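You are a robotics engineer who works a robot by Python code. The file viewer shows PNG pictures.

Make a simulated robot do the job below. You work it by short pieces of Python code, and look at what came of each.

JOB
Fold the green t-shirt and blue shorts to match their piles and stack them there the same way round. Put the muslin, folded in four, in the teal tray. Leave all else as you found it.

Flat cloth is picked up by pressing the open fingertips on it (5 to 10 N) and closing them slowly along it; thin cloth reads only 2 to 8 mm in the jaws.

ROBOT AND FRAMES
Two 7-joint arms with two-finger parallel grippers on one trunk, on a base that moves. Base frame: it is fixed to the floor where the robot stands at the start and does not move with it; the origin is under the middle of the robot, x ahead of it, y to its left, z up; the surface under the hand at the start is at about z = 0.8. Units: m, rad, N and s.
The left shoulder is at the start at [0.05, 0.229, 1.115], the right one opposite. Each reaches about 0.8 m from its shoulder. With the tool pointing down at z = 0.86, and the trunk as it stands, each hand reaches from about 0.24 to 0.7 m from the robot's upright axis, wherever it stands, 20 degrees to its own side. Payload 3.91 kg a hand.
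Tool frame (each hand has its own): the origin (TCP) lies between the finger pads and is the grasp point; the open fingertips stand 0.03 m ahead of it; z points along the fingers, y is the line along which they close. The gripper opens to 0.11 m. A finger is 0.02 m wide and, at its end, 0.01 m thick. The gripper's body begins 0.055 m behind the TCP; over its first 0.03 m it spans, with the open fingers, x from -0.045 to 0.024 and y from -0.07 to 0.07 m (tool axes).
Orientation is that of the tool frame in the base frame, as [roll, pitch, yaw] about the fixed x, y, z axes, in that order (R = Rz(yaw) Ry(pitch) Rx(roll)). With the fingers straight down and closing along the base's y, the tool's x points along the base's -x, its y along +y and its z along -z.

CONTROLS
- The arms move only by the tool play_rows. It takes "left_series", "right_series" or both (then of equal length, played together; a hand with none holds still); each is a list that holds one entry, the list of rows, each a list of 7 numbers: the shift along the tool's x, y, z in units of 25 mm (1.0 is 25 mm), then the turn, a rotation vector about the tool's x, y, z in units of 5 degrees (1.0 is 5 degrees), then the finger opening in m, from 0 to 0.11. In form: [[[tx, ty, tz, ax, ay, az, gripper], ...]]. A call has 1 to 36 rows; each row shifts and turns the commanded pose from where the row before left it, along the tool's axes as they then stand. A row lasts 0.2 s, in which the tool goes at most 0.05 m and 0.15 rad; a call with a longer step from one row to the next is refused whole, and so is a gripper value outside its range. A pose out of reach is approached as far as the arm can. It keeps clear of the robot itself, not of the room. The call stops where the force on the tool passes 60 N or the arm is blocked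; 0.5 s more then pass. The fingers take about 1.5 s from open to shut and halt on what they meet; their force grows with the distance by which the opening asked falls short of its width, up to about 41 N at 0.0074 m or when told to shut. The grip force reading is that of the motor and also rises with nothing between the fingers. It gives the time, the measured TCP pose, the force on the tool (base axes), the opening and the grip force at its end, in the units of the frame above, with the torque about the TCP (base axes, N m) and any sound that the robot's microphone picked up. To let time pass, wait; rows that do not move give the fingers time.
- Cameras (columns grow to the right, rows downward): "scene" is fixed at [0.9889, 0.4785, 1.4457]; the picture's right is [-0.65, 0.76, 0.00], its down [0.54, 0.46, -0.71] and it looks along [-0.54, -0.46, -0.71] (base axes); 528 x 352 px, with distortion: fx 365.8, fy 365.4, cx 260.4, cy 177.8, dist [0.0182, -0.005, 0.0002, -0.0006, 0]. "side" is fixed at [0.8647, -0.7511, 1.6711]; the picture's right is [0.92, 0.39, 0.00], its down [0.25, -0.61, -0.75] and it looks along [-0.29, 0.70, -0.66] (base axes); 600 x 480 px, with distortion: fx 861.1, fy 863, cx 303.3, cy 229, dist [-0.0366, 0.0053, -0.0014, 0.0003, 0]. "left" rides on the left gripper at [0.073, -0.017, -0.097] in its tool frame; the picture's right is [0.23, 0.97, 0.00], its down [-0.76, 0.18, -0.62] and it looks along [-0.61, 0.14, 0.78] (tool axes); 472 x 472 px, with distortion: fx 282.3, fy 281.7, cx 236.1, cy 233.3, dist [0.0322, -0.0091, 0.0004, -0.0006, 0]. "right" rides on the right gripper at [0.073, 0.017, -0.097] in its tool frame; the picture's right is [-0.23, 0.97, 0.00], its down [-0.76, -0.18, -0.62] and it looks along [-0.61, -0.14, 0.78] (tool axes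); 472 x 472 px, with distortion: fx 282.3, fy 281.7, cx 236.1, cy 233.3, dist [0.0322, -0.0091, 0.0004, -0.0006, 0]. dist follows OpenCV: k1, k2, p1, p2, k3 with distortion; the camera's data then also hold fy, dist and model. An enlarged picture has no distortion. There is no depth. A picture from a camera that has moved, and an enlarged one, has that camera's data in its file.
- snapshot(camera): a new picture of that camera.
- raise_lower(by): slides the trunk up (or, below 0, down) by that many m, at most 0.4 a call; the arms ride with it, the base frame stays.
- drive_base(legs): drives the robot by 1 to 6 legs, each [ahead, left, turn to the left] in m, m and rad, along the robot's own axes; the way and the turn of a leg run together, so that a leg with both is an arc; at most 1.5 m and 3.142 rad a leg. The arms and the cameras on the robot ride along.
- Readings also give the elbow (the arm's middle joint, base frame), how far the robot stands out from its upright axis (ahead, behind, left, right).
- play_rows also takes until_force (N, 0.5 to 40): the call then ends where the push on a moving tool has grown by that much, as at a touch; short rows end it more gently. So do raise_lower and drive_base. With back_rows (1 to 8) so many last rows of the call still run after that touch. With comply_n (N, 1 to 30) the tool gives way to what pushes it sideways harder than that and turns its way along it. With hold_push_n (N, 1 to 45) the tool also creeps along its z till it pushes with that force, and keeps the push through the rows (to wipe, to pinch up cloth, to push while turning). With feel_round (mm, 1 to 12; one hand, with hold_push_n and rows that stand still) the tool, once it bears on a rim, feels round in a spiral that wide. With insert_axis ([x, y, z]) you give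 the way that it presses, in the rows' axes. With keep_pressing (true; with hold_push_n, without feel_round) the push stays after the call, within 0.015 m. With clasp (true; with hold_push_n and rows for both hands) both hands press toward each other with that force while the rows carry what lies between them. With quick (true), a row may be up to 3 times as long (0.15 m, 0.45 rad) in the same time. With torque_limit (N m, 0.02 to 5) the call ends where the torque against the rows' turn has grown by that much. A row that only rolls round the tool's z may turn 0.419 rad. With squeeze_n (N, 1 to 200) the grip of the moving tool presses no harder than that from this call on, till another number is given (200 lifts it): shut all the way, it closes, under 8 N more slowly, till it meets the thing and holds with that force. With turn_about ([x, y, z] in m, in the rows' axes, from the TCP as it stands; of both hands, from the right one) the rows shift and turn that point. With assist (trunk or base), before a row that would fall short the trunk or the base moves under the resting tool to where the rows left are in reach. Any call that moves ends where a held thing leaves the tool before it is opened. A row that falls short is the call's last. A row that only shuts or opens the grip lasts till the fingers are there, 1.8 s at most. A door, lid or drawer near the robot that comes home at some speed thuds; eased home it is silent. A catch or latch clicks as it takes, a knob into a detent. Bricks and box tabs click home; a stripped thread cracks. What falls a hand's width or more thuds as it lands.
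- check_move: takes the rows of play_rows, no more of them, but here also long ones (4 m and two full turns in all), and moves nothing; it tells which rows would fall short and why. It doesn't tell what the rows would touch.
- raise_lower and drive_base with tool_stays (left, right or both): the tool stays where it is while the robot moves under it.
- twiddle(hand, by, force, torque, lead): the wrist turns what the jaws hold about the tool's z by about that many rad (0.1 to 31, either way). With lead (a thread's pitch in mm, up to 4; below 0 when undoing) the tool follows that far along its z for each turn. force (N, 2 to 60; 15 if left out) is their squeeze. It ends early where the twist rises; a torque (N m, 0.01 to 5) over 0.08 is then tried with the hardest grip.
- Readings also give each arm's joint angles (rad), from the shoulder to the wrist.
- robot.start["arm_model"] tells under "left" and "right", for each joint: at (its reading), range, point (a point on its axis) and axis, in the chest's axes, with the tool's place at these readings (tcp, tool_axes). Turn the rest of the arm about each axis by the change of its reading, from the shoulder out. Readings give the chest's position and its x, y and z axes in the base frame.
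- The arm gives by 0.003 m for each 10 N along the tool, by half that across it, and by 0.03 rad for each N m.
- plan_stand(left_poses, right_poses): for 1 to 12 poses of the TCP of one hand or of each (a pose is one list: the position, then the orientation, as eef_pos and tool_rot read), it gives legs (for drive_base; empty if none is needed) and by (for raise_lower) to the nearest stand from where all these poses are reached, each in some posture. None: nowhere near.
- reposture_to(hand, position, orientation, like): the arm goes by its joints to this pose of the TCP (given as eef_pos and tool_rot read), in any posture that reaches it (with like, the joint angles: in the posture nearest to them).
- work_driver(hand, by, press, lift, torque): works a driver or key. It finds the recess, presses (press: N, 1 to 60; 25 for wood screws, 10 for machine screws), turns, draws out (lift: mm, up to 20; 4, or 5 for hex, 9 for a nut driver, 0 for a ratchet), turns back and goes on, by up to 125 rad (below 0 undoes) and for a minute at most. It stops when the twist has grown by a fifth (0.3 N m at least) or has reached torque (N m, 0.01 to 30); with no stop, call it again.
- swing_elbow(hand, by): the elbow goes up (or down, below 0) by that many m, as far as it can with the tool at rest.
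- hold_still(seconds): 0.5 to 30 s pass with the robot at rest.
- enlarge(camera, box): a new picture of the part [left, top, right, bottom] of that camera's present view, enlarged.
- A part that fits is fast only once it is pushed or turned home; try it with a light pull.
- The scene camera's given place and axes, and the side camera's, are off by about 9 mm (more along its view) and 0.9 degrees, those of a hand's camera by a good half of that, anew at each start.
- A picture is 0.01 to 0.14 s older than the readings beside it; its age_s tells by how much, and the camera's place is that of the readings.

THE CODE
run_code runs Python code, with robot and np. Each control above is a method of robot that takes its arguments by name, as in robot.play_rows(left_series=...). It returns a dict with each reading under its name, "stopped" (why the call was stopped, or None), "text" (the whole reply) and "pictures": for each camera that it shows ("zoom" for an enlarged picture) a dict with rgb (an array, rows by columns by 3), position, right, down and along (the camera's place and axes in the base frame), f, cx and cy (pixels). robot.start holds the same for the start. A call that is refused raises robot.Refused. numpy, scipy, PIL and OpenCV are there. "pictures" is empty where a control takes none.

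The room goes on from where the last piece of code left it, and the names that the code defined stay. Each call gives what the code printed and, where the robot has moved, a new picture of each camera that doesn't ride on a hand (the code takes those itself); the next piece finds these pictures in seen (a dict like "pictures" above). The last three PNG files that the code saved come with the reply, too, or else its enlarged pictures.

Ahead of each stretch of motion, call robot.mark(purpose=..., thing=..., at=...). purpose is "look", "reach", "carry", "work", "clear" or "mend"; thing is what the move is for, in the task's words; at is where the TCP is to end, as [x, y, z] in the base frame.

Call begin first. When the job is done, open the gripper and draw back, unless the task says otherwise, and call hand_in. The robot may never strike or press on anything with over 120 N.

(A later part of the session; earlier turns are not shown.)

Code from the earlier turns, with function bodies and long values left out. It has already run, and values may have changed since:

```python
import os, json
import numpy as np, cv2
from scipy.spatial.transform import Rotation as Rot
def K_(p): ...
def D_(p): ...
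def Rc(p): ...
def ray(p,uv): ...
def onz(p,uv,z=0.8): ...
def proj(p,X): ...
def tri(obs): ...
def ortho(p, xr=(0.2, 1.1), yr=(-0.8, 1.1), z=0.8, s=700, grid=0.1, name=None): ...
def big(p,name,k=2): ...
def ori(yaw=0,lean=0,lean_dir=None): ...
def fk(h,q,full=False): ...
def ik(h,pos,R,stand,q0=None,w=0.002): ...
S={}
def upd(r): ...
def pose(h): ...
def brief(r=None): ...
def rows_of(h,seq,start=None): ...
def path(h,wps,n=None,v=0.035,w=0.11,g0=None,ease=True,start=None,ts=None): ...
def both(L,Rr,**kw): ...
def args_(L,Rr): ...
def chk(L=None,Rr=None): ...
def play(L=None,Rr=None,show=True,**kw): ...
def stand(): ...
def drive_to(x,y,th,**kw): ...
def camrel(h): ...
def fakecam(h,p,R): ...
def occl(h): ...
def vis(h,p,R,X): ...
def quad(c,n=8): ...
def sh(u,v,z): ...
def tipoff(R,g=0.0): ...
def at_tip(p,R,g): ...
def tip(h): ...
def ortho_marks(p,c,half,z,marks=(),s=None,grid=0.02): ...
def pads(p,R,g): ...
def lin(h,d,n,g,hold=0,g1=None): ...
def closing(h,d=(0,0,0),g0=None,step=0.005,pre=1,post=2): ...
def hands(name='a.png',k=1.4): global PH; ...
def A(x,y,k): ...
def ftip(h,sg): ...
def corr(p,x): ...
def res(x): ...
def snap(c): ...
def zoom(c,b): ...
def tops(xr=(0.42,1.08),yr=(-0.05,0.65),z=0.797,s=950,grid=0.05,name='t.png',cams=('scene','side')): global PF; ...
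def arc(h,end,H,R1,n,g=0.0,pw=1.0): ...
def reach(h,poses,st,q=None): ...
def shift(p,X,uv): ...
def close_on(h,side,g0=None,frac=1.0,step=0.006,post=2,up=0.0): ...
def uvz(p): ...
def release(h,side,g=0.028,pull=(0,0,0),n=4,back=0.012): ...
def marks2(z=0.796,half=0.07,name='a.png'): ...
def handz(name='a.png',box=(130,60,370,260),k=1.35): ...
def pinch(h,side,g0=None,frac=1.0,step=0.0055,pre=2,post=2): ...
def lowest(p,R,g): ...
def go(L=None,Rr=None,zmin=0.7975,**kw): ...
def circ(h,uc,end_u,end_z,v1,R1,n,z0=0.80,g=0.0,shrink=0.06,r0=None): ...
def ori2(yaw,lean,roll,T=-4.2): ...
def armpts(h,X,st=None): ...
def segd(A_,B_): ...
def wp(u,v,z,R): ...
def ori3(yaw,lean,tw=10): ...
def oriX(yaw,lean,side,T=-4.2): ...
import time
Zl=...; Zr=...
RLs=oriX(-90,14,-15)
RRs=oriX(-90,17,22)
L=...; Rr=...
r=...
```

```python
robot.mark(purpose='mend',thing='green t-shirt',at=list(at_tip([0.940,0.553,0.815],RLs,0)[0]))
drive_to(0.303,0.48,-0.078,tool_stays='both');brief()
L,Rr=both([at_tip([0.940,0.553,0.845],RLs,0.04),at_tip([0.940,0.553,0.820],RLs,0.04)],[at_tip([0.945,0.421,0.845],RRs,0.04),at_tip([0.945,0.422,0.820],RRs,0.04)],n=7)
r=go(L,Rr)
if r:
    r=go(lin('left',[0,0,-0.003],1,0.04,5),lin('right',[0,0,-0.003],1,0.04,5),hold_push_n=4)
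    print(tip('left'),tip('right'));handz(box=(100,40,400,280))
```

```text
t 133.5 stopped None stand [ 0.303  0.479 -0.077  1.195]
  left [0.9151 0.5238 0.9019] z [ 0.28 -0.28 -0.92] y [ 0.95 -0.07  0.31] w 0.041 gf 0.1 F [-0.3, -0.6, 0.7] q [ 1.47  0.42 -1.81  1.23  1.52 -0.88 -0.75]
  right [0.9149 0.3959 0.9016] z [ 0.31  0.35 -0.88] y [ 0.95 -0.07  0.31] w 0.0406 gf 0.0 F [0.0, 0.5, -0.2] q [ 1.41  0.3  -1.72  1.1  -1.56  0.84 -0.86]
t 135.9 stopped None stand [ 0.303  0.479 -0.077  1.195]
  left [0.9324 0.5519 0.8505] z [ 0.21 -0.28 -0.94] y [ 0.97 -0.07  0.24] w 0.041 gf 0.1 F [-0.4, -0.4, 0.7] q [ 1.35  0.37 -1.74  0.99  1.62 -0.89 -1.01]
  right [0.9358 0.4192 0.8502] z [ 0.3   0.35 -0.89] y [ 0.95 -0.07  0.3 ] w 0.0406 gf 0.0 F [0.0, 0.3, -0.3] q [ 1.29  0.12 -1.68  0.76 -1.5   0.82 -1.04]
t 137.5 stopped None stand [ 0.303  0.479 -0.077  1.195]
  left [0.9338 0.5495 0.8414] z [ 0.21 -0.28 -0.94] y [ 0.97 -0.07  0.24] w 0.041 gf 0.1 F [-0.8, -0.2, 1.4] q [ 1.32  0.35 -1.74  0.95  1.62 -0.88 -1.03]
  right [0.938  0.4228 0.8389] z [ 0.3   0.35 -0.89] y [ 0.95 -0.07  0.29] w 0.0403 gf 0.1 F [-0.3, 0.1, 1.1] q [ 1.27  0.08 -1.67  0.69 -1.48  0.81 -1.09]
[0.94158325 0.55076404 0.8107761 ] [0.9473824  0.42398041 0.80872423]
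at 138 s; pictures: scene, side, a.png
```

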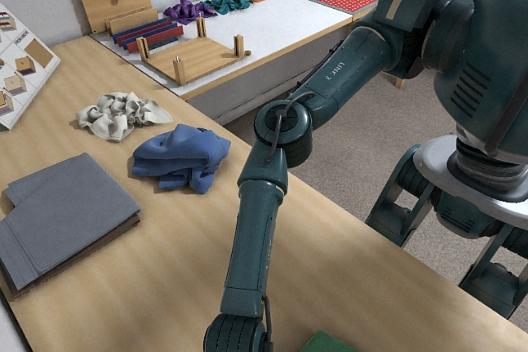

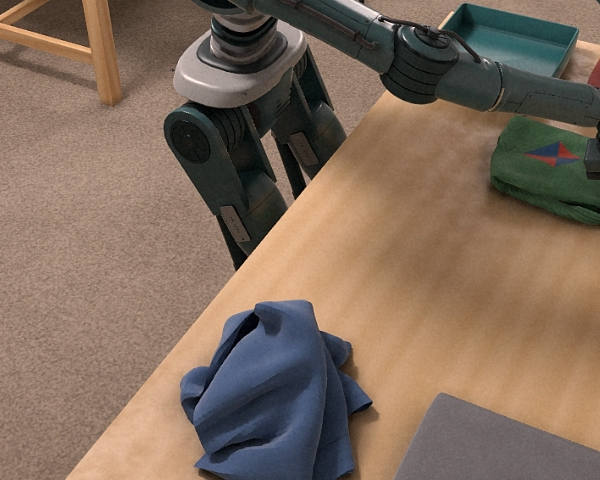

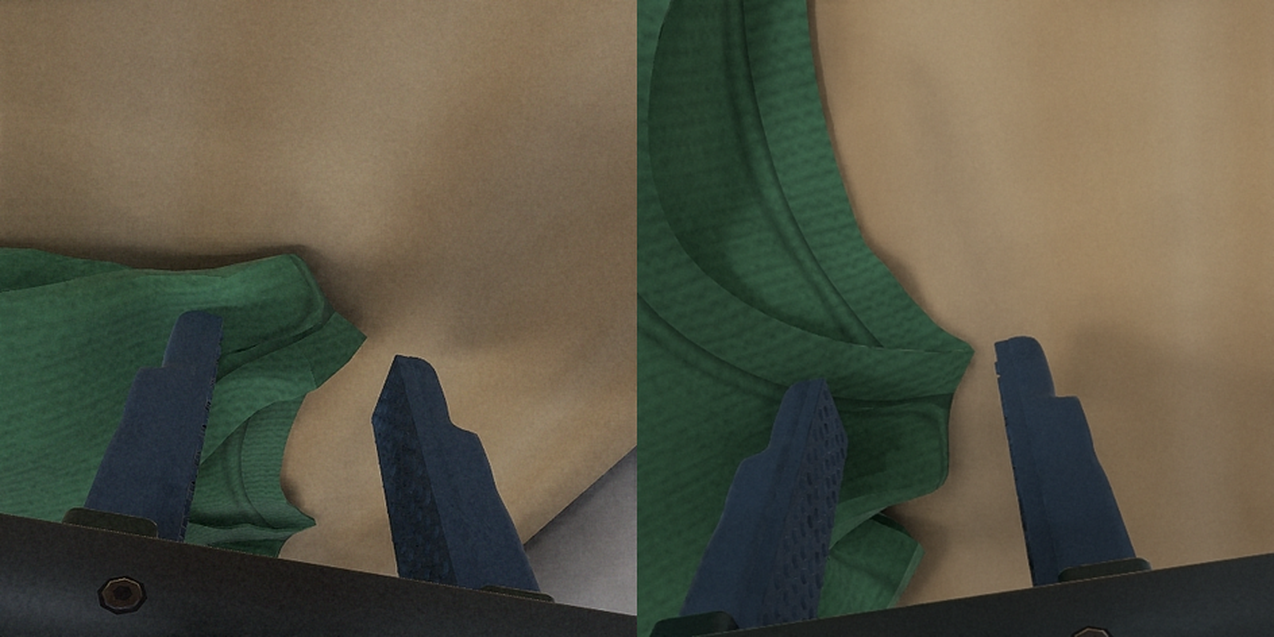

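```python
r=go(close_on('left',-1,g0=0.041,frac=0.9),close_on('right',-1,g0=0.041,frac=0.9),zmin=0.797)
print(tip('left'),tip('right'));handz(box=(60,20,420,280))
```

```text
t 139.5 stopped None stand [ 0.303  0.479 -0.077  1.195]
  left [0.9174 0.5503 0.8369] z [ 0.21 -0.28 -0.94] y [ 0.97 -0.07  0.24] w 0.0 gf 31.8 F [0.1, -0.6, 0.7] q [ 1.33  0.4  -1.76  1.06  1.57 -0.86 -0.94]
  right [0.9225 0.424  0.8337] z [ 0.3   0.35 -0.89] y [ 0.95 -0.07  0.29] w 0.0 gf 31.9 F [0.2, 0.3, 0.0] q [ 1.27  0.14 -1.71  0.82 -1.53  0.78 -0.99]
[0.9251079  0.55156182 0.80625696] [0.93188121 0.42518979 0.80352423]
at 140 s; pictures: scene, side, a.png
```

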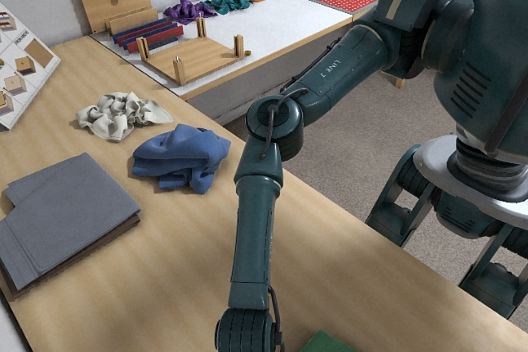

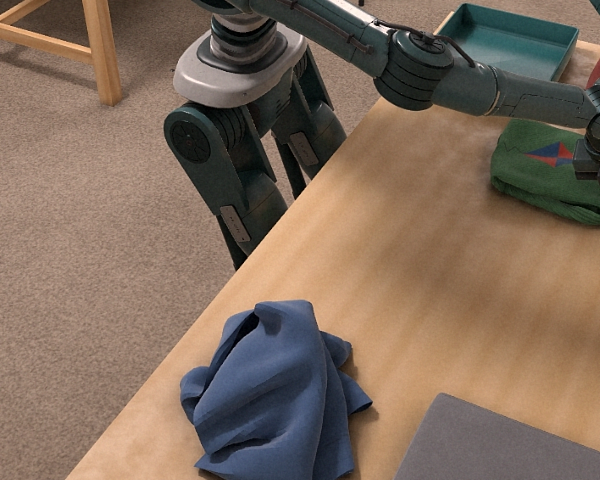

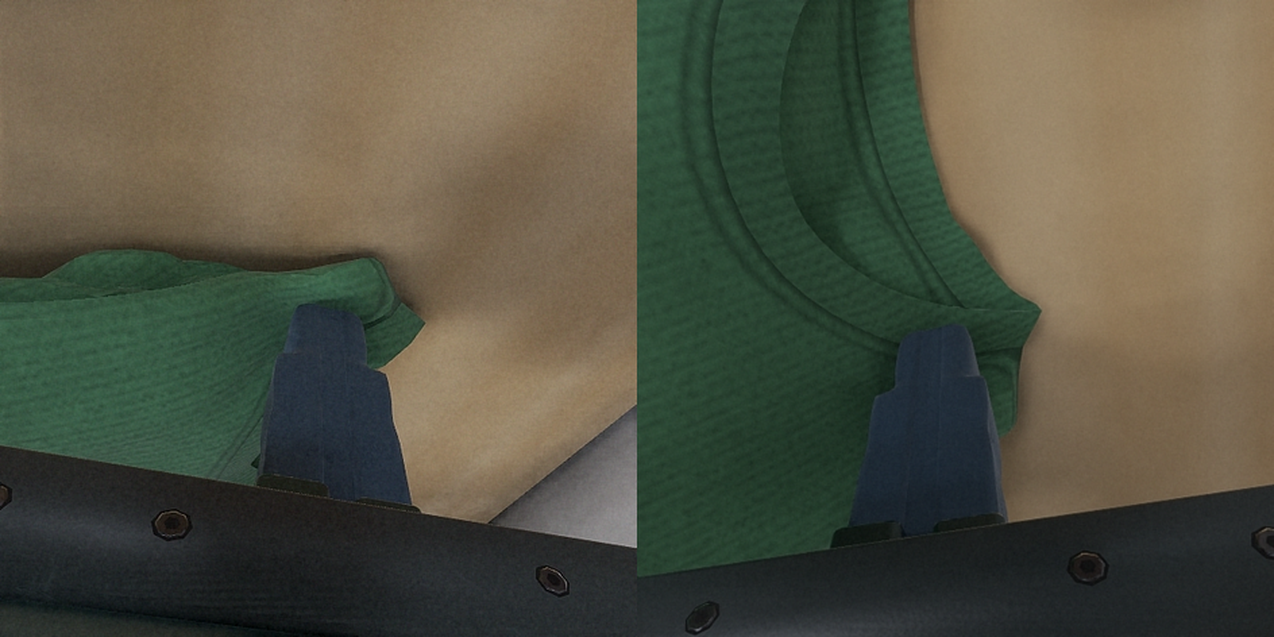

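```python
def oriD(hd,side,tilt):
    """tool y along heading hd (deg); side>0: fingers point along -x_tool (camera low); tilt>0: the +y finger is lower"""
    return Rot.from_euler('z',hd-90,degrees=True)*Rot.from_euler('x',-tilt,degrees=True)*ori(0,side)
RLd=oriD(38,30,6);RRd=oriD(-42,-30,6)
print(RLd.as_matrix().round(2),RRd.as_matrix().round(2))
def hv(hd): return np.array([np.cos(np.radians(hd)),np.sin(np.radians(hd)),0])
eL=np.array([0.947,0.558,0]);eR=np.array([0.950,0.416,0])
L,Rr=both([at_tip([0.928,0.552,0.835],oriD(10,18,-8),0.025),at_tip(eL-hv(38)*0.008+[0,0,0.835],RLd,0.038)],[at_tip([0.935,0.424,0.835],oriD(-14,-24,-10),0.025),at_tip(eR-hv(-42)*0.008+[0,0,0.835],RRd,0.038)],gl=0,gr=0,ts=[1,3],n=11)
robot.mark(purpose='mend',thing='green t-shirt',at=list(L[-1][0]))
r=go(L,Rr)
if r: marks2(z=0.806);handz('b.png',box=(60,20,420,280))
```

```text
[[-0.57  0.78  0.24]
 [ 0.65  0.61 -0.45]
 [-0.5  -0.1  -0.86]] [[ 0.62  0.74  0.27]
 [ 0.61 -0.67  0.43]
 [ 0.5  -0.1  -0.86]]
t 142.2 stopped None stand [ 0.303  0.479 -0.077  1.196]
  left [0.9396 0.5606 0.8662] z [ 0.24 -0.45 -0.86] y [ 0.78  0.61 -0.1 ] w 0.0365 gf 0.0 F [-0.5, -0.6, 0.8] q [ 1.29  0.46 -1.63  1.01  1.75 -0.82 -0.38]
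  right [0.9421 0.4149 0.8658] z [ 0.27  0.43 -0.86] y [ 0.74 -0.67 -0.11] w 0.0365 gf 0.1 F [0.0, 0.5, -0.6] q [ 1.29  0.12 -1.6   0.7  -1.38  0.86 -0.44]
at 142 s; pictures: scene, side, a.png, b.png
```

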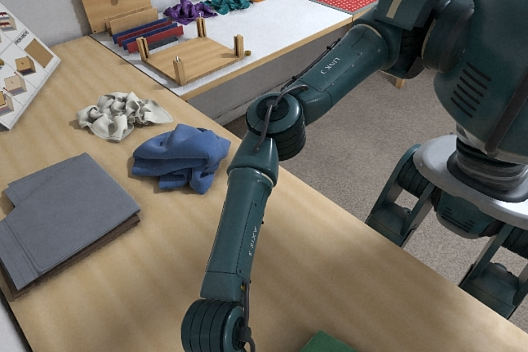

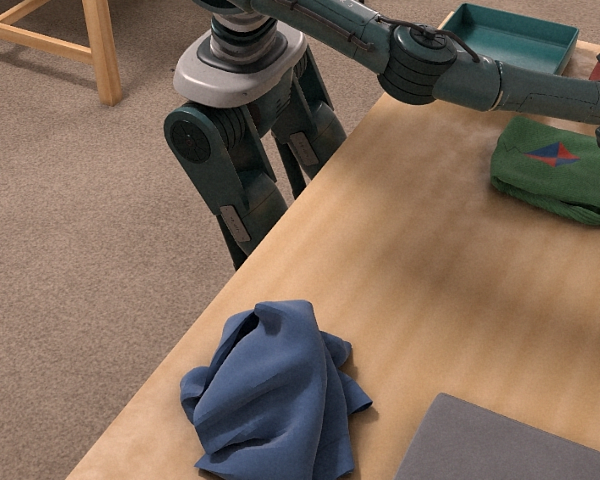

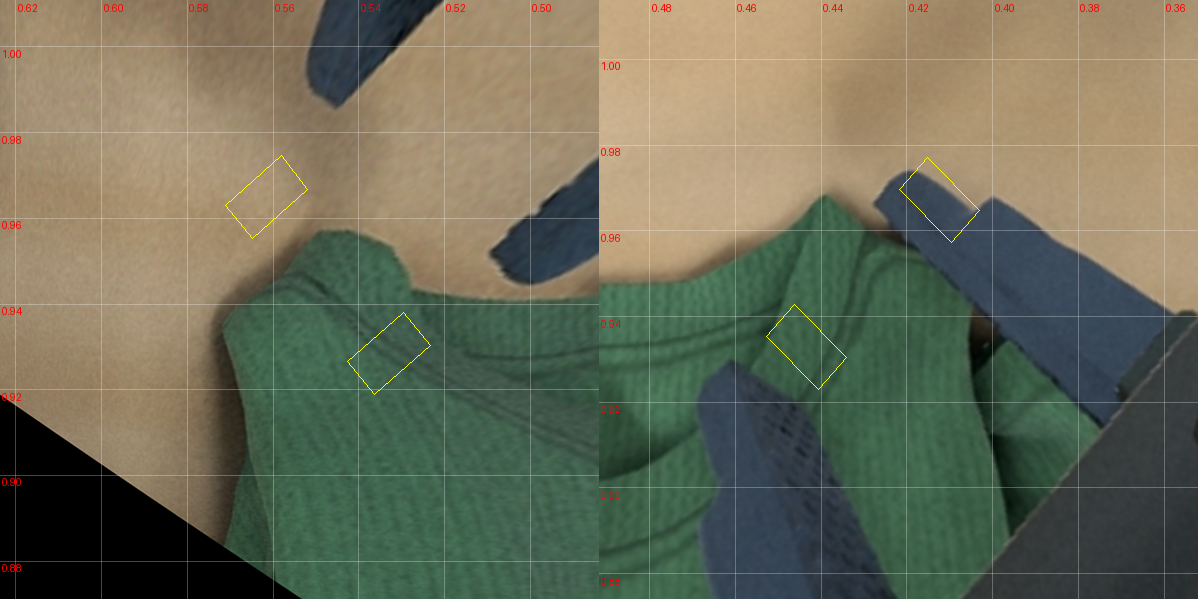

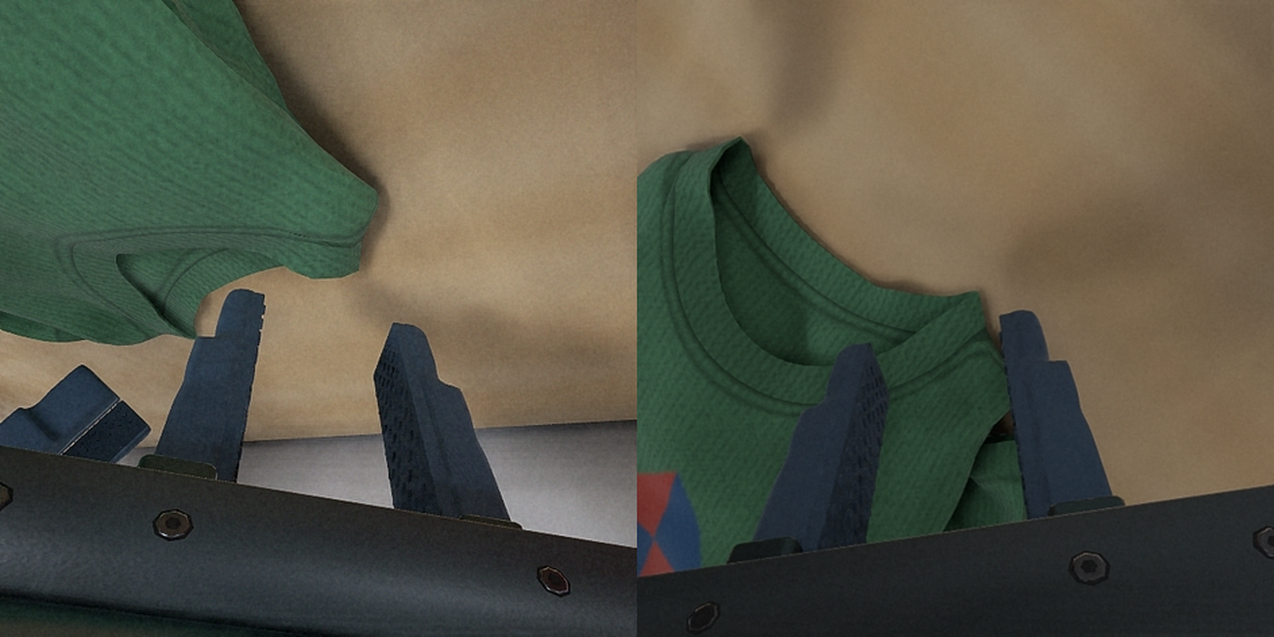

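```python
r=go(lin('left',[-0.005,0.001,-0.034],4,0.037,4),lin('right',[0.003,-0.002,-0.034],4,0.037,4),hold_push_n=6,zmin=0.795)
if r:
    print(tip('left'),tip('right'));handz('b.png',box=(100,40,400,280))
    if S['left_force'][2]>3.5 and S['right_force'][2]>3:
        r=play(pinch('left',-1,0.037,step=0.006,pre=1),pinch('right',-1,0.037,step=0.006,pre=1),hold_push_n=6)
        print(tip('left'),tip('right'));handz(box=(100,40,400,280))
```

```text
t 144.1 stopped None stand [ 0.302  0.479 -0.077  1.195]
  left [0.937  0.5575 0.8293] z [ 0.24 -0.45 -0.86] y [ 0.78  0.61 -0.11] w 0.0365 gf 0.3 F [-1.7, 0.4, 8.7] q [ 1.21  0.42 -1.6   0.92  1.75 -0.78 -0.45]
  right [0.9475 0.4171 0.8261] z [ 0.27  0.43 -0.86] y [ 0.74 -0.67 -0.1 ] w 0.0362 gf 0.0 F [-2.7, -0.8, 4.7] q [ 1.21 -0.02 -1.55  0.4  -1.33  0.86 -0.65]
[0.93832175 0.55042363 0.7985075 ] [0.94933356 0.42388106 0.7952673 ]
t 146.8 stopped None stand [ 0.302  0.479 -0.077  1.196]
  left [0.9242 0.5488 0.8313] z [ 0.24 -0.46 -0.86] y [ 0.79  0.61 -0.1 ] w 0.0029 gf 41.0 F [1.6, -1.1, 7.2] q [ 1.22  0.45 -1.62  1.02  1.7  -0.75 -0.36]
  right [0.9372 0.4292 0.8268] z [ 0.27  0.43 -0.86] y [ 0.74 -0.67 -0.1 ] w 0.0022 gf 39.9 F [0.8, 0.0, 6.3] q [ 1.21  0.04 -1.6   0.56 -1.37  0.81 -0.52]
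[0.92571348 0.54161276 0.80054203] [0.93915695 0.43616834 0.79601668]
at 147 s; pictures: scene, side, b.png, a.png
```

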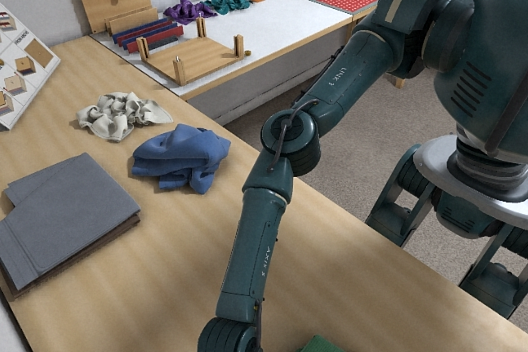

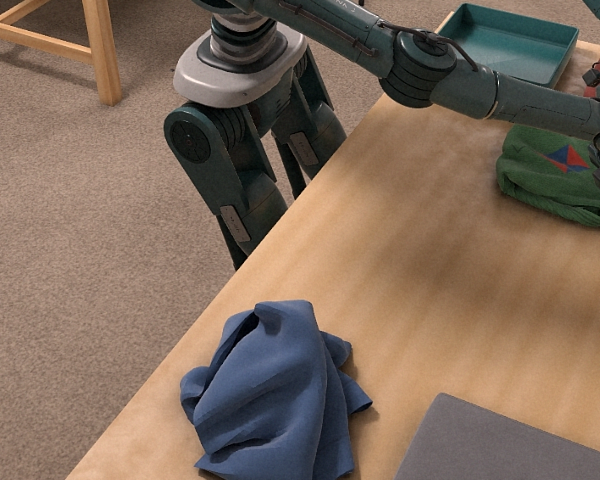

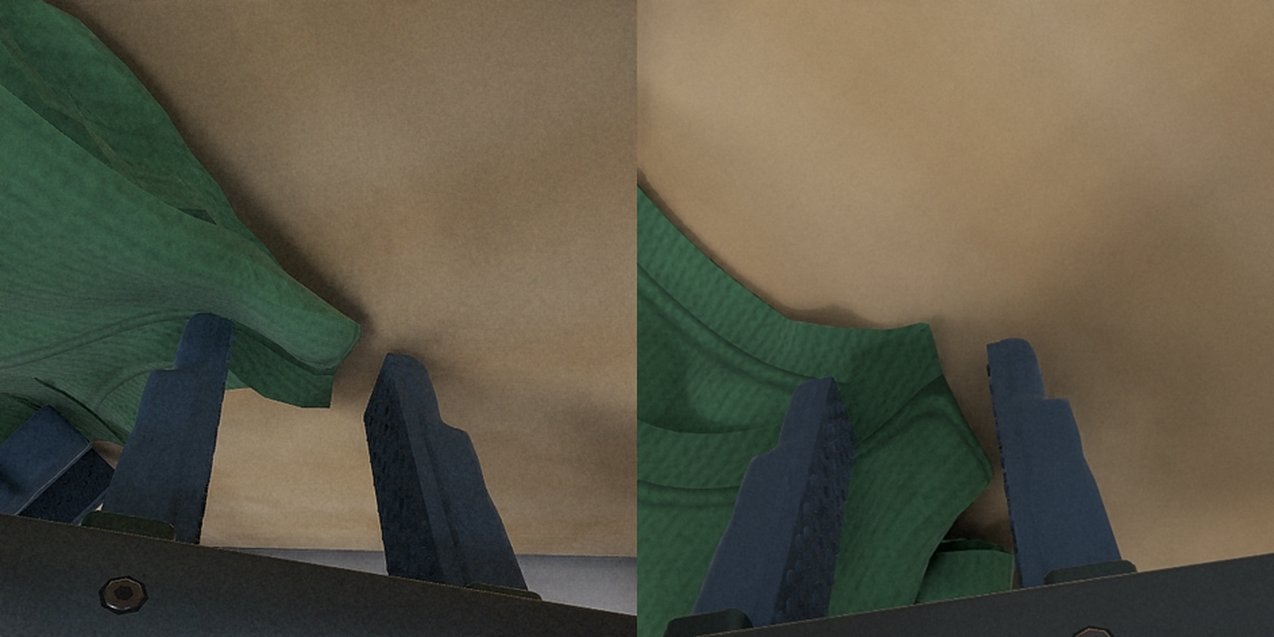

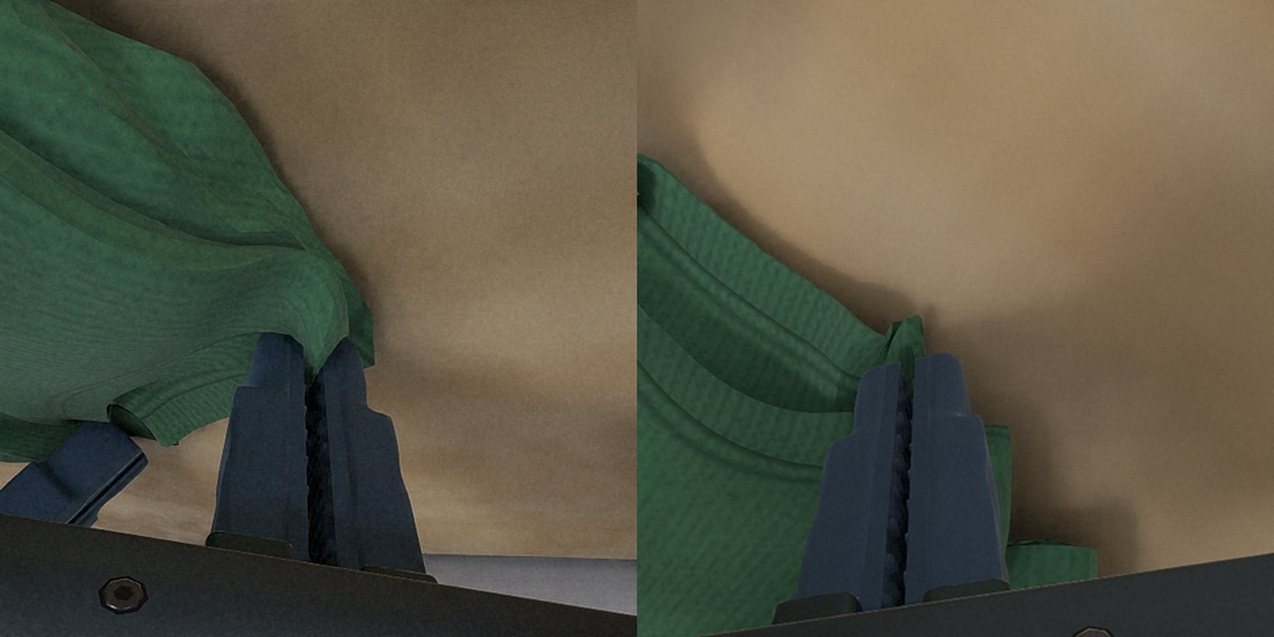

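```python
def tb(x,dy,z): return np.array([x,0.487-0.078*(x-0.93)+dy,z])
L,Rr=both([at_tip(tb(0.91,0.058,0.845),oriD(30,28,3),0),at_tip(tb(0.80,0.060,0.895),oriX(-80,8,-24),0),at_tip(tb(0.65,0.060,0.895),oriX(-95,0,-22),0),at_tip(tb(0.545,0.060,0.835),oriX(-100,-3,-22),0)],
          [at_tip(tb(0.92,-0.056,0.843),oriD(-34,-28,3),0),at_tip(tb(0.80,-0.060,0.895),oriX(-100,8,24),0),at_tip(tb(0.65,-0.060,0.895),oriX(-85,0,22),0),at_tip(tb(0.538,-0.060,0.835),oriX(-80,-3,22),0)],gl=0,gr=0,ts=[1,3,5.5,8],n=20)
robot.mark(purpose='mend',thing='green t-shirt',at=list(L[-1][0]))
r=go(L,Rr)
if r: handz(box=(0,0,472,330));big(zoom('side',[380,70,600,260]),'b.png',1.7)
```

```text
t 151.6 stopped None stand [ 0.303  0.479 -0.077  1.194]
  left [0.5427 0.5773 0.8649] z [-0.08 -0.37 -0.93] y [ 0.97 -0.23  0.01] w 0.0026 gf 40.9 F [-0.3, -4.5, 0.3] q [ 1.23  0.98 -1.93  2.44  1.   -0.94 -0.18]
  right [0.5361 0.4548 0.8652] z [-0.02  0.38 -0.92] y [1.   0.09 0.01] w 0.0019 gf 38.9 F [0.5, 4.7, -0.5] q [ 1.31  0.5  -1.96  2.28 -2.18  0.97  0.19]
at 152 s; pictures: scene, side, a.png, b.png
```

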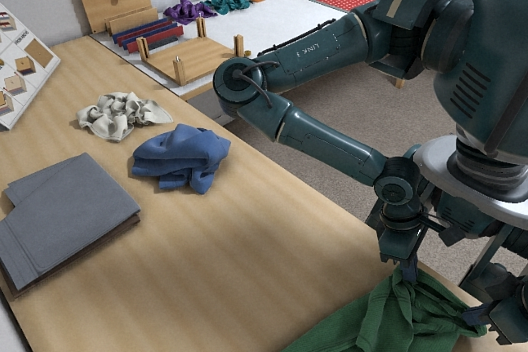

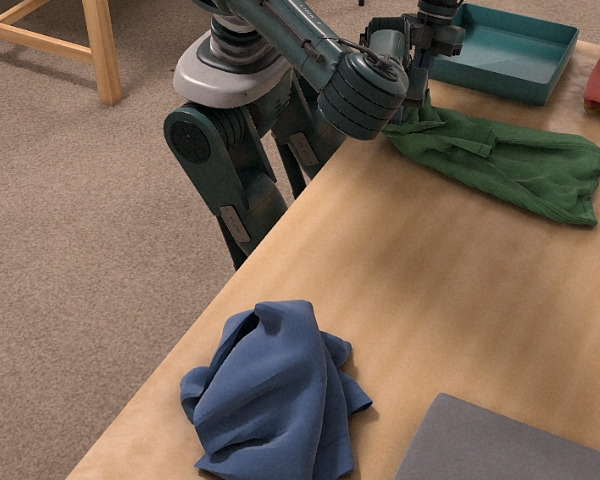

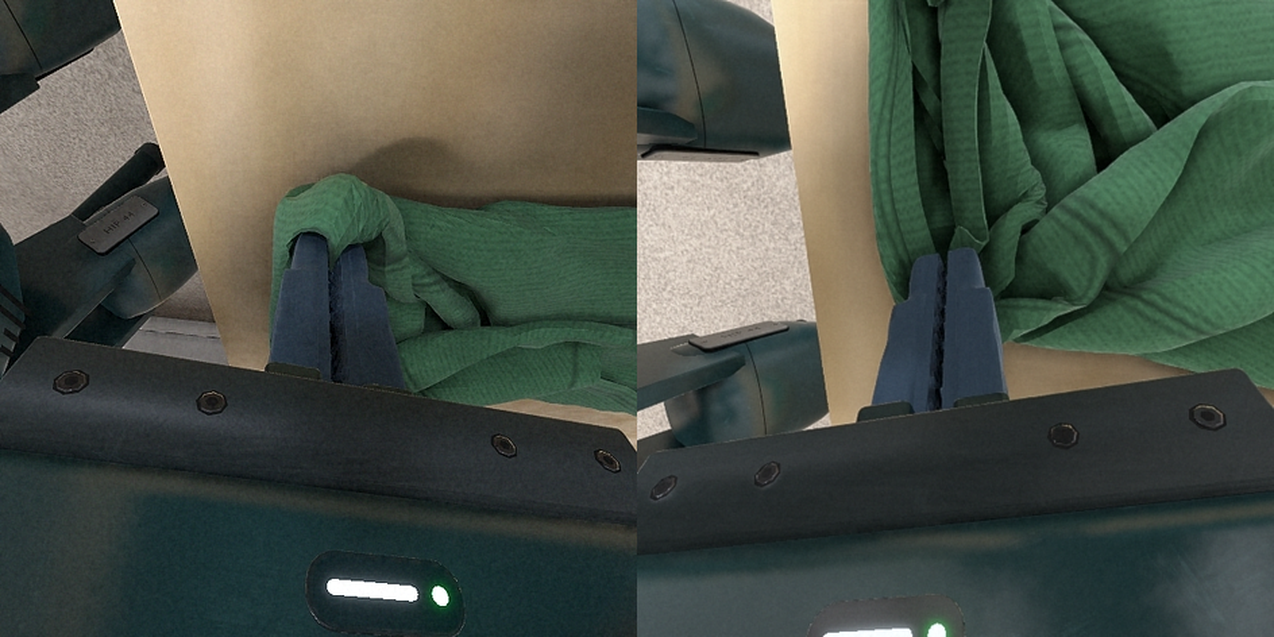

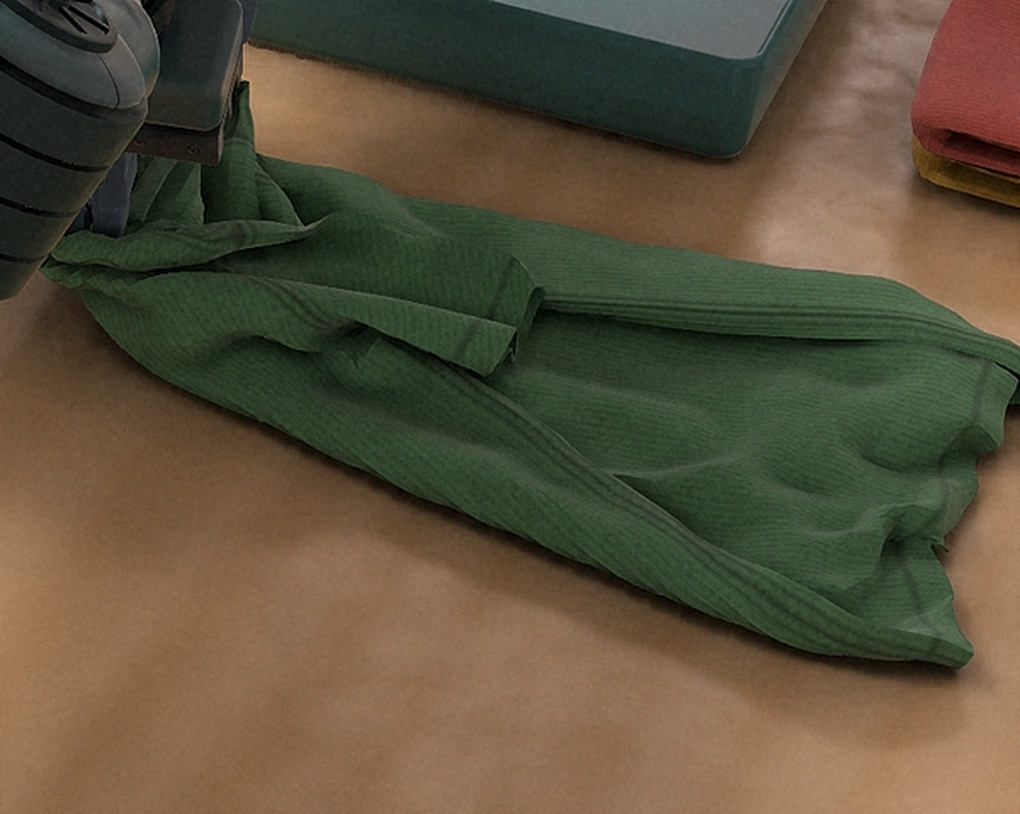

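```python
big(zoom('scene',[330,245,510,352]),'a.png',2.2);big(snap('left'),'b.png',2);big(snap('right'),'c.png',2)
```

```text
at 152 s; pictures: a.png, b.png, c.png
```

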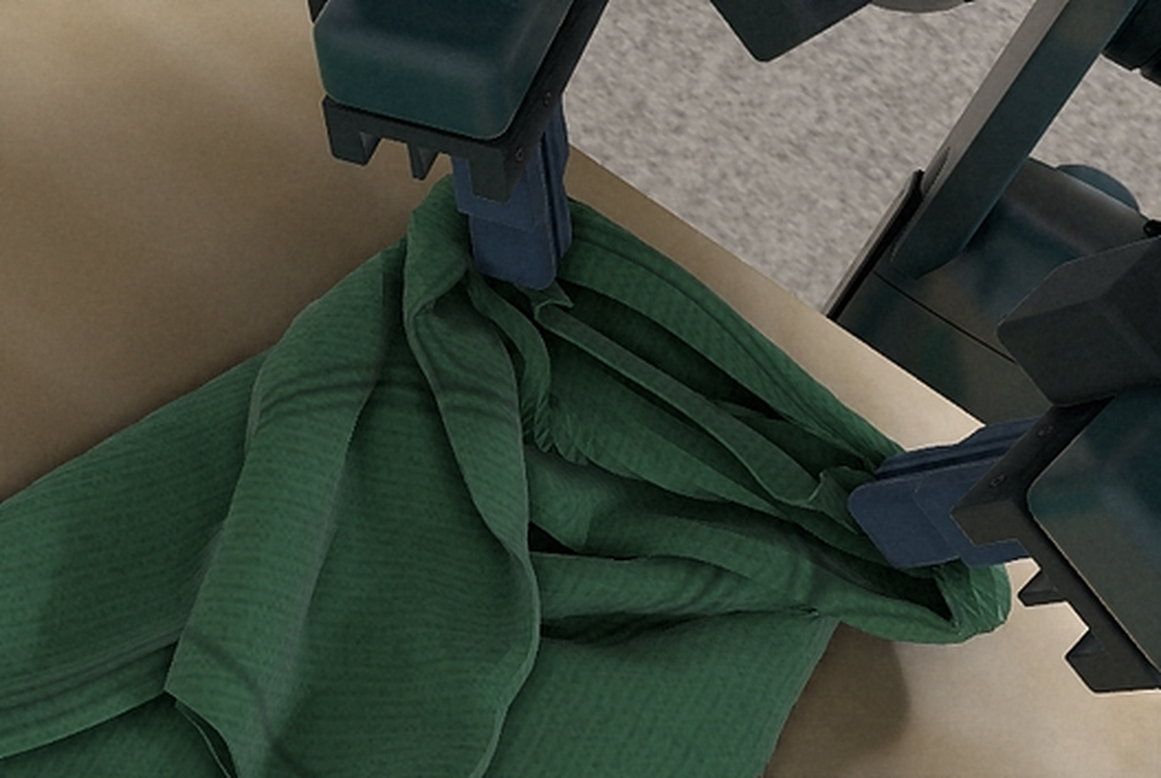

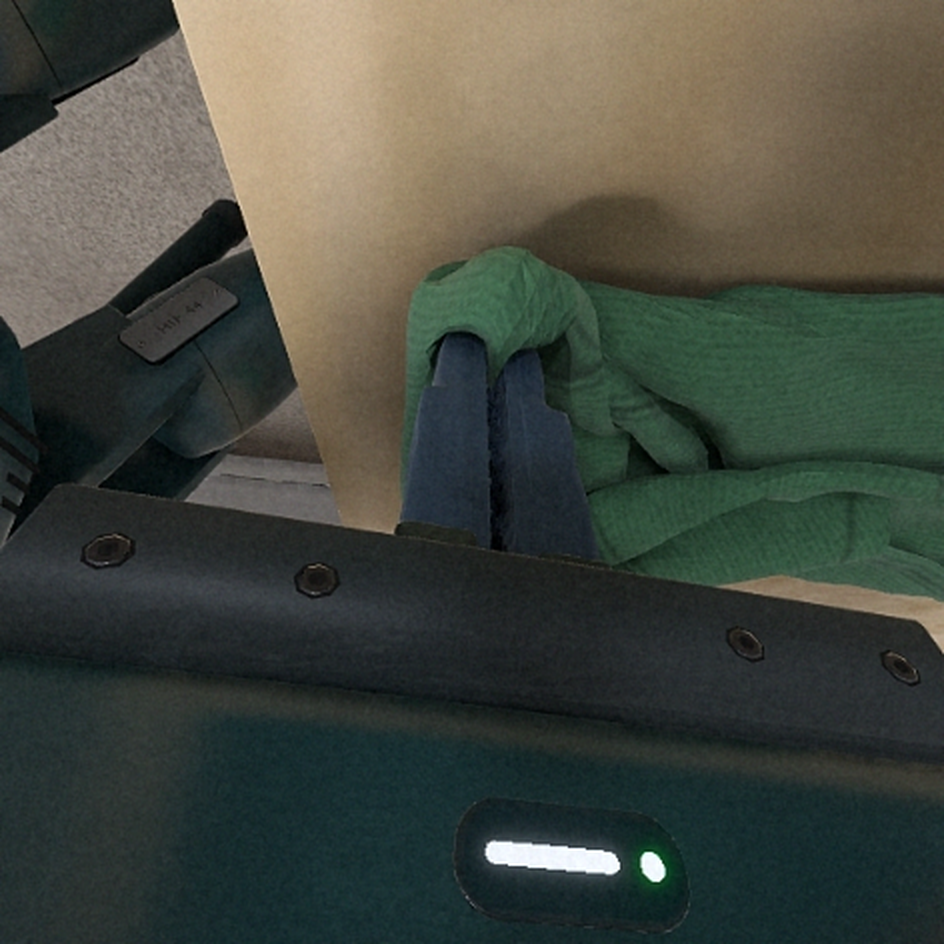

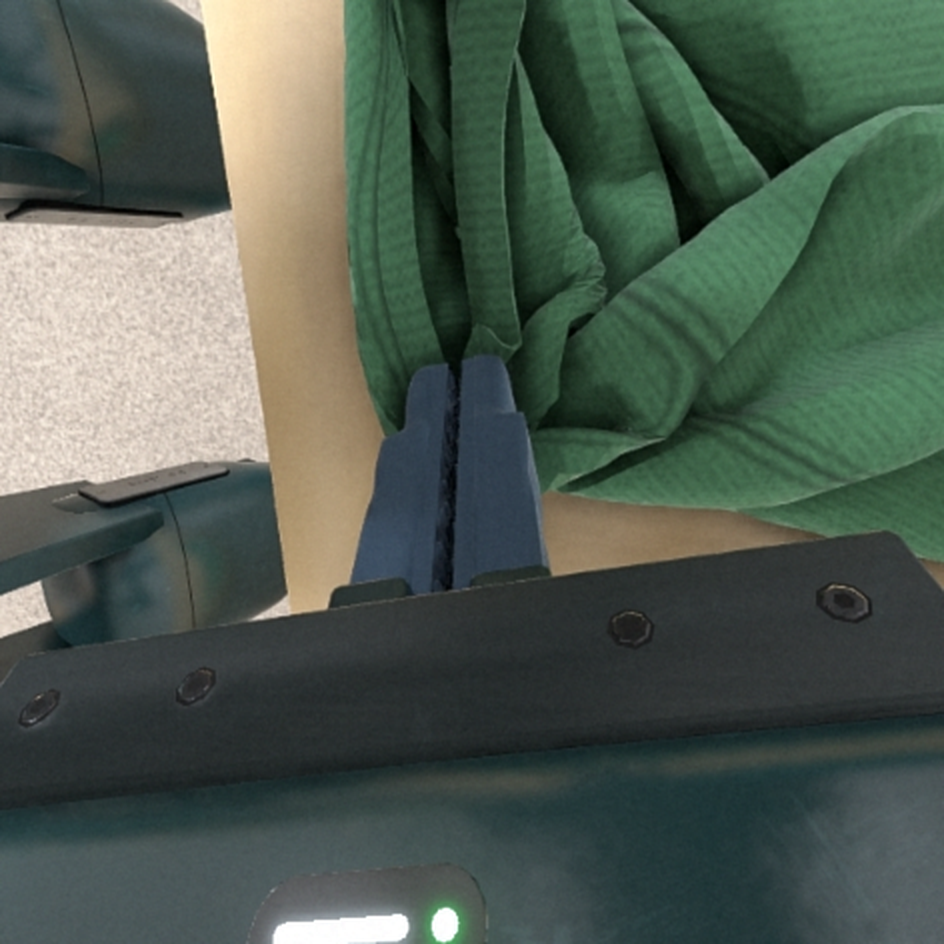

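```python
L=lin('left',[-0.022,-0.008,-0.012],3,0.0);Rr=lin('right',[-0.022,0.008,-0.012],3,0.0)
for X,sg in((L,1),(Rr,-1)):
    p,R,_=X[-1]
    X+=[(p+[-0.002,0,0.003],R,0.012),(p+[-0.004,0,0.010],R,0.026),(p+[-0.004,sg*0.003,0.022],R,0.034)]
L+=path('left',[at_tip([0.56,0.60,0.885],oriX(-60,0,-15),0.034),at_tip([0.66,0.61,0.92],oriX(-10,5,-12),0.034)],n=15,start=L[-1][:2],g0=0.034)
Rr+=path('right',[at_tip([0.55,0.42,0.885],oriX(-60,0,15),0.034),at_tip([0.66,0.39,0.92],oriX(-10,5,12),0.034)],n=15,start=Rr[-1][:2],g0=0.034)
robot.mark(purpose='mend',thing='green t-shirt',at=list(L[-1][0]))
r=go(L,Rr)
if r: hands('a.png');big(zoom('side',[380,70,600,260]),'b.png',1.7);big(zoom('scene',[290,245,500,352]),'c.png',2.2)
```

```text
NOT RUN: left hand would fall short: row 7, 9 (row 7: joint 4 at its end (1 is at the shoulder); short by 0.006 m and 0.07 rad; another posture of the arm reaches the last pose; with assist the robot looks for a place from which the rows are in reach)
at 152 s; pictures: scene, side
```

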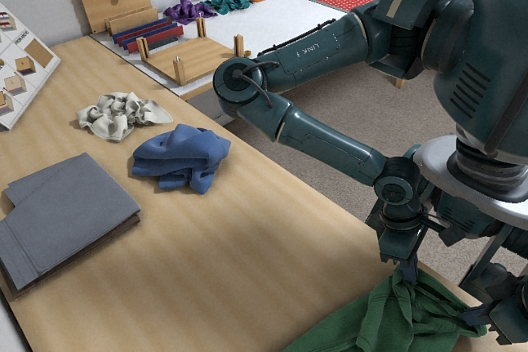

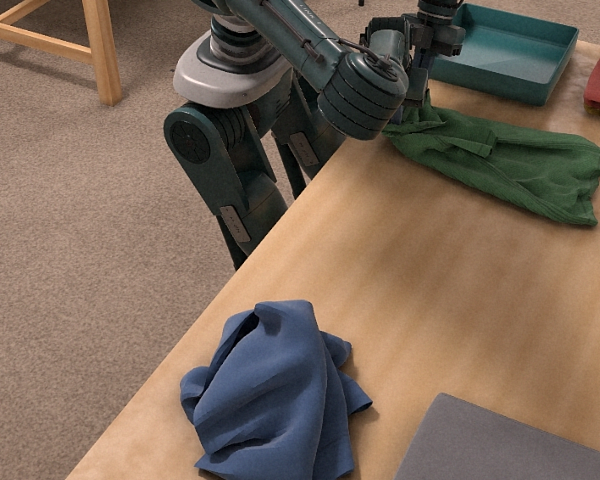

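```python
tl,tr=tip('left'),tip('right')
L=path('left',[at_tip(tl+[-0.02,-0.008,-0.012],oriX(-98,-10,-16),0)],n=3,g0=0);Rr=path('right',[at_tip(tr+[-0.02,0.008,-0.012],oriX(-82,-8,22),0)],n=3,g0=0)
for X,sg in((L,1),(Rr,-1)):
    p,R,_=X[-1]
    X+=[(p+[-0.002,0,0.003],R,0.012),(p+[-0.003,0,0.010],R,0.026),(p+[0.0,sg*0.003,0.022],R,0.034)]
L+=path('left',[at_tip([0.57,0.59,0.885],oriX(-62,-8,-12),0.034),at_tip([0.67,0.60,0.92],oriX(-10,3,-12),0.034)],n=15,start=L[-1][:2],g0=0.034)
Rr+=path('right',[at_tip([0.56,0.42,0.885],oriX(-60,-5,15),0.034),at_tip([0.66,0.39,0.92],oriX(-10,3,12),0.034)],n=15,start=Rr[-1][:2],g0=0.034)
robot.mark(purpose='mend',thing='green t-shirt',at=list(L[-1][0]))
r=go(L,Rr)
if r: hands('a.png');big(zoom('side',[380,70,600,260]),'b.png',1.7);big(zoom('scene',[290,245,500,352]),'c.png',2.2)
```

```text
t 156.5 stopped None stand [ 0.303  0.479 -0.077  1.195]
  left [0.6754 0.6046 0.949 ] z [ 0.04 -0.2  -0.98] y [ 0.26  0.95 -0.19] w 0.0343 gf 0.1 F [-0.3, -0.1, -0.1] q [ 1.45  0.95 -1.66  2.21  1.42 -1.26  1.09]
  right [0.6602 0.3841 0.9487] z [ 0.06  0.19 -0.98] y [0.23 0.95 0.2 ] w 0.0336 gf 0.0 F [0.0, -0.1, 0.4] q [ 1.72  0.6  -1.94  2.11 -1.65  1.06 -1.47]
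at 157 s; pictures: scene, side, a.png, b.png, c.png
```

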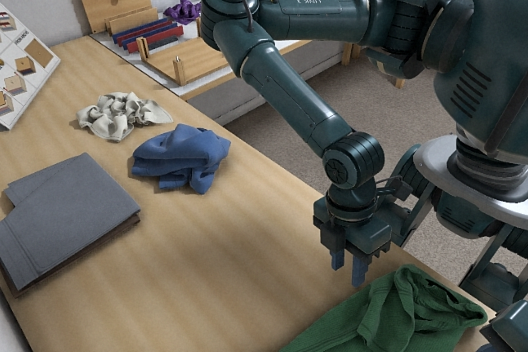

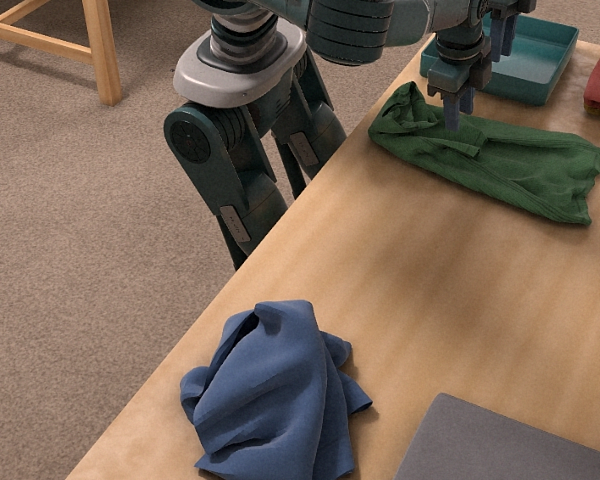

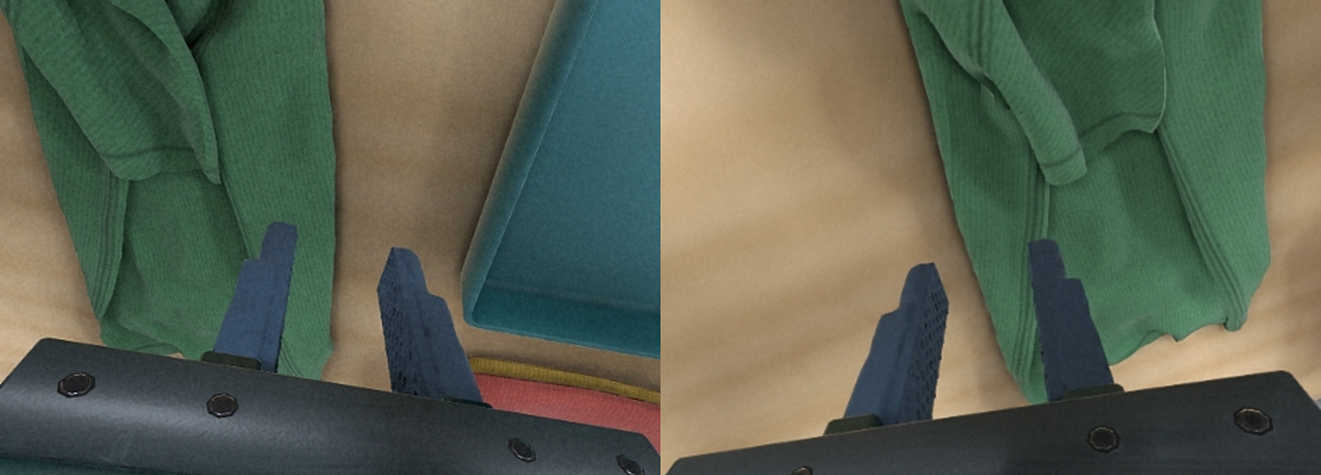

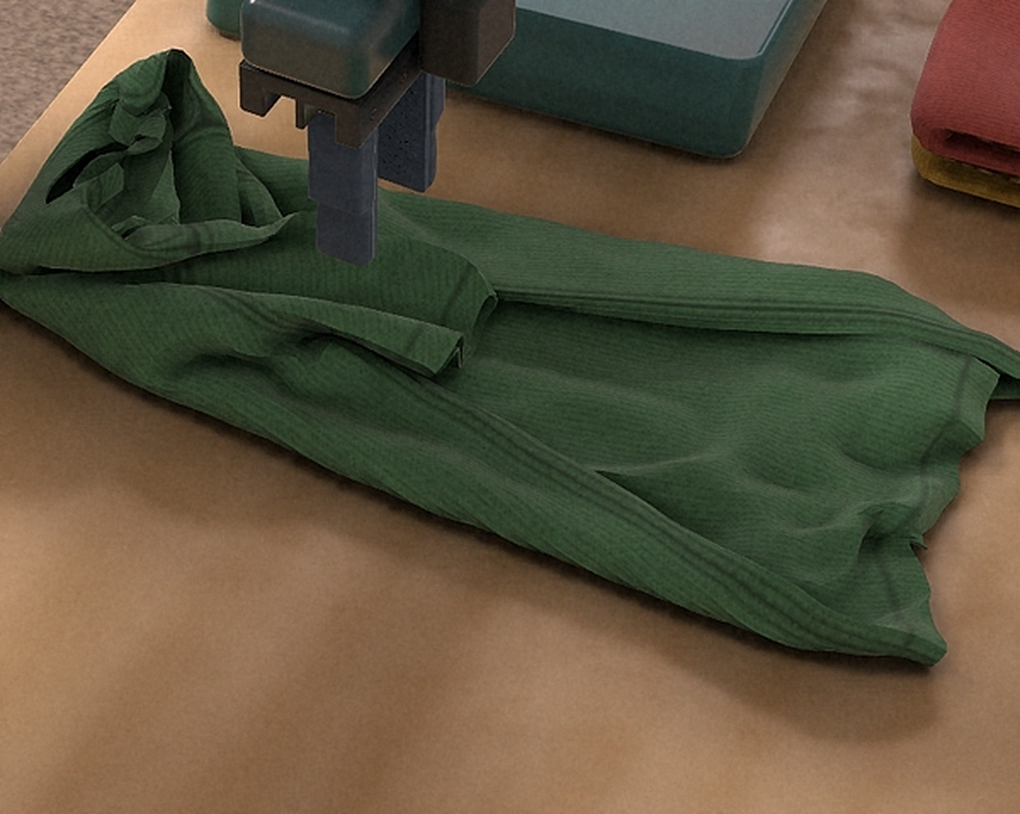

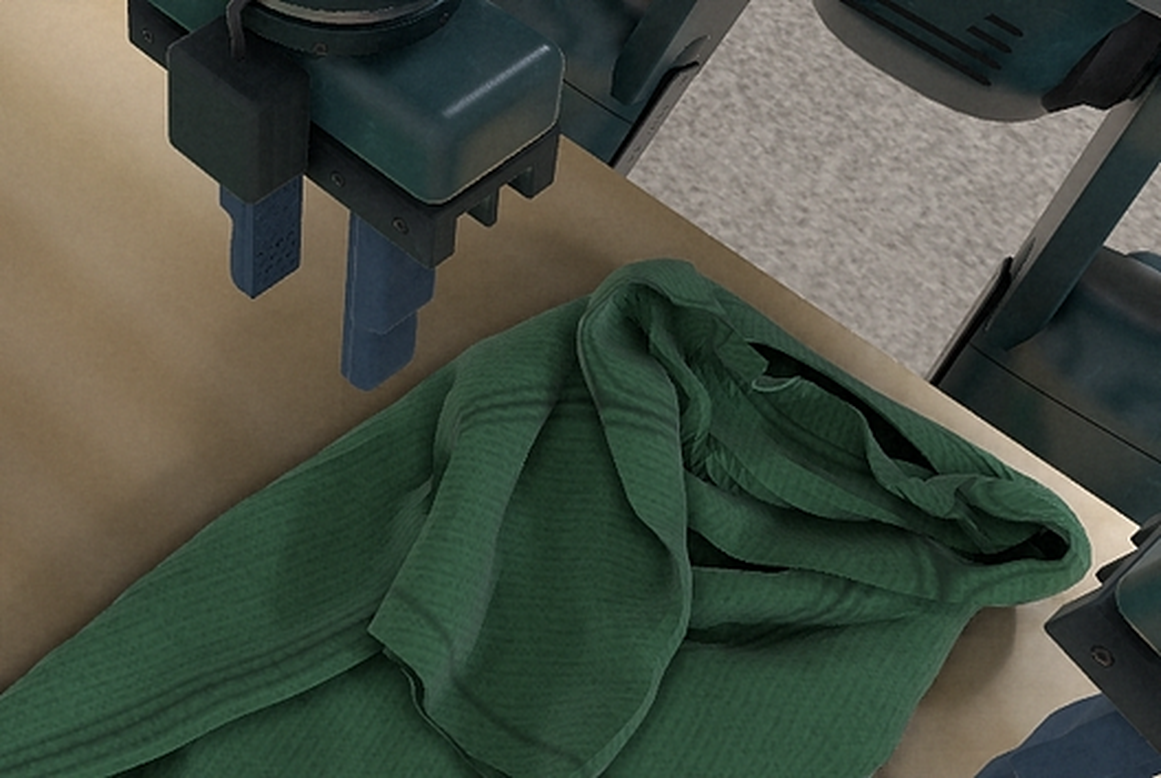

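```python
Zl=zoom('left',[40,20,220,170]);Zr=zoom('right',[240,10,420,160]);Zs=zoom('side',[440,115,520,175])
big(Zl,'a.png',1.6);big(Zr,'b.png',1.6);big(Zs,'c.png',1.3)
```

```text
at 157 s; pictures: a.png, b.png, c.png
```

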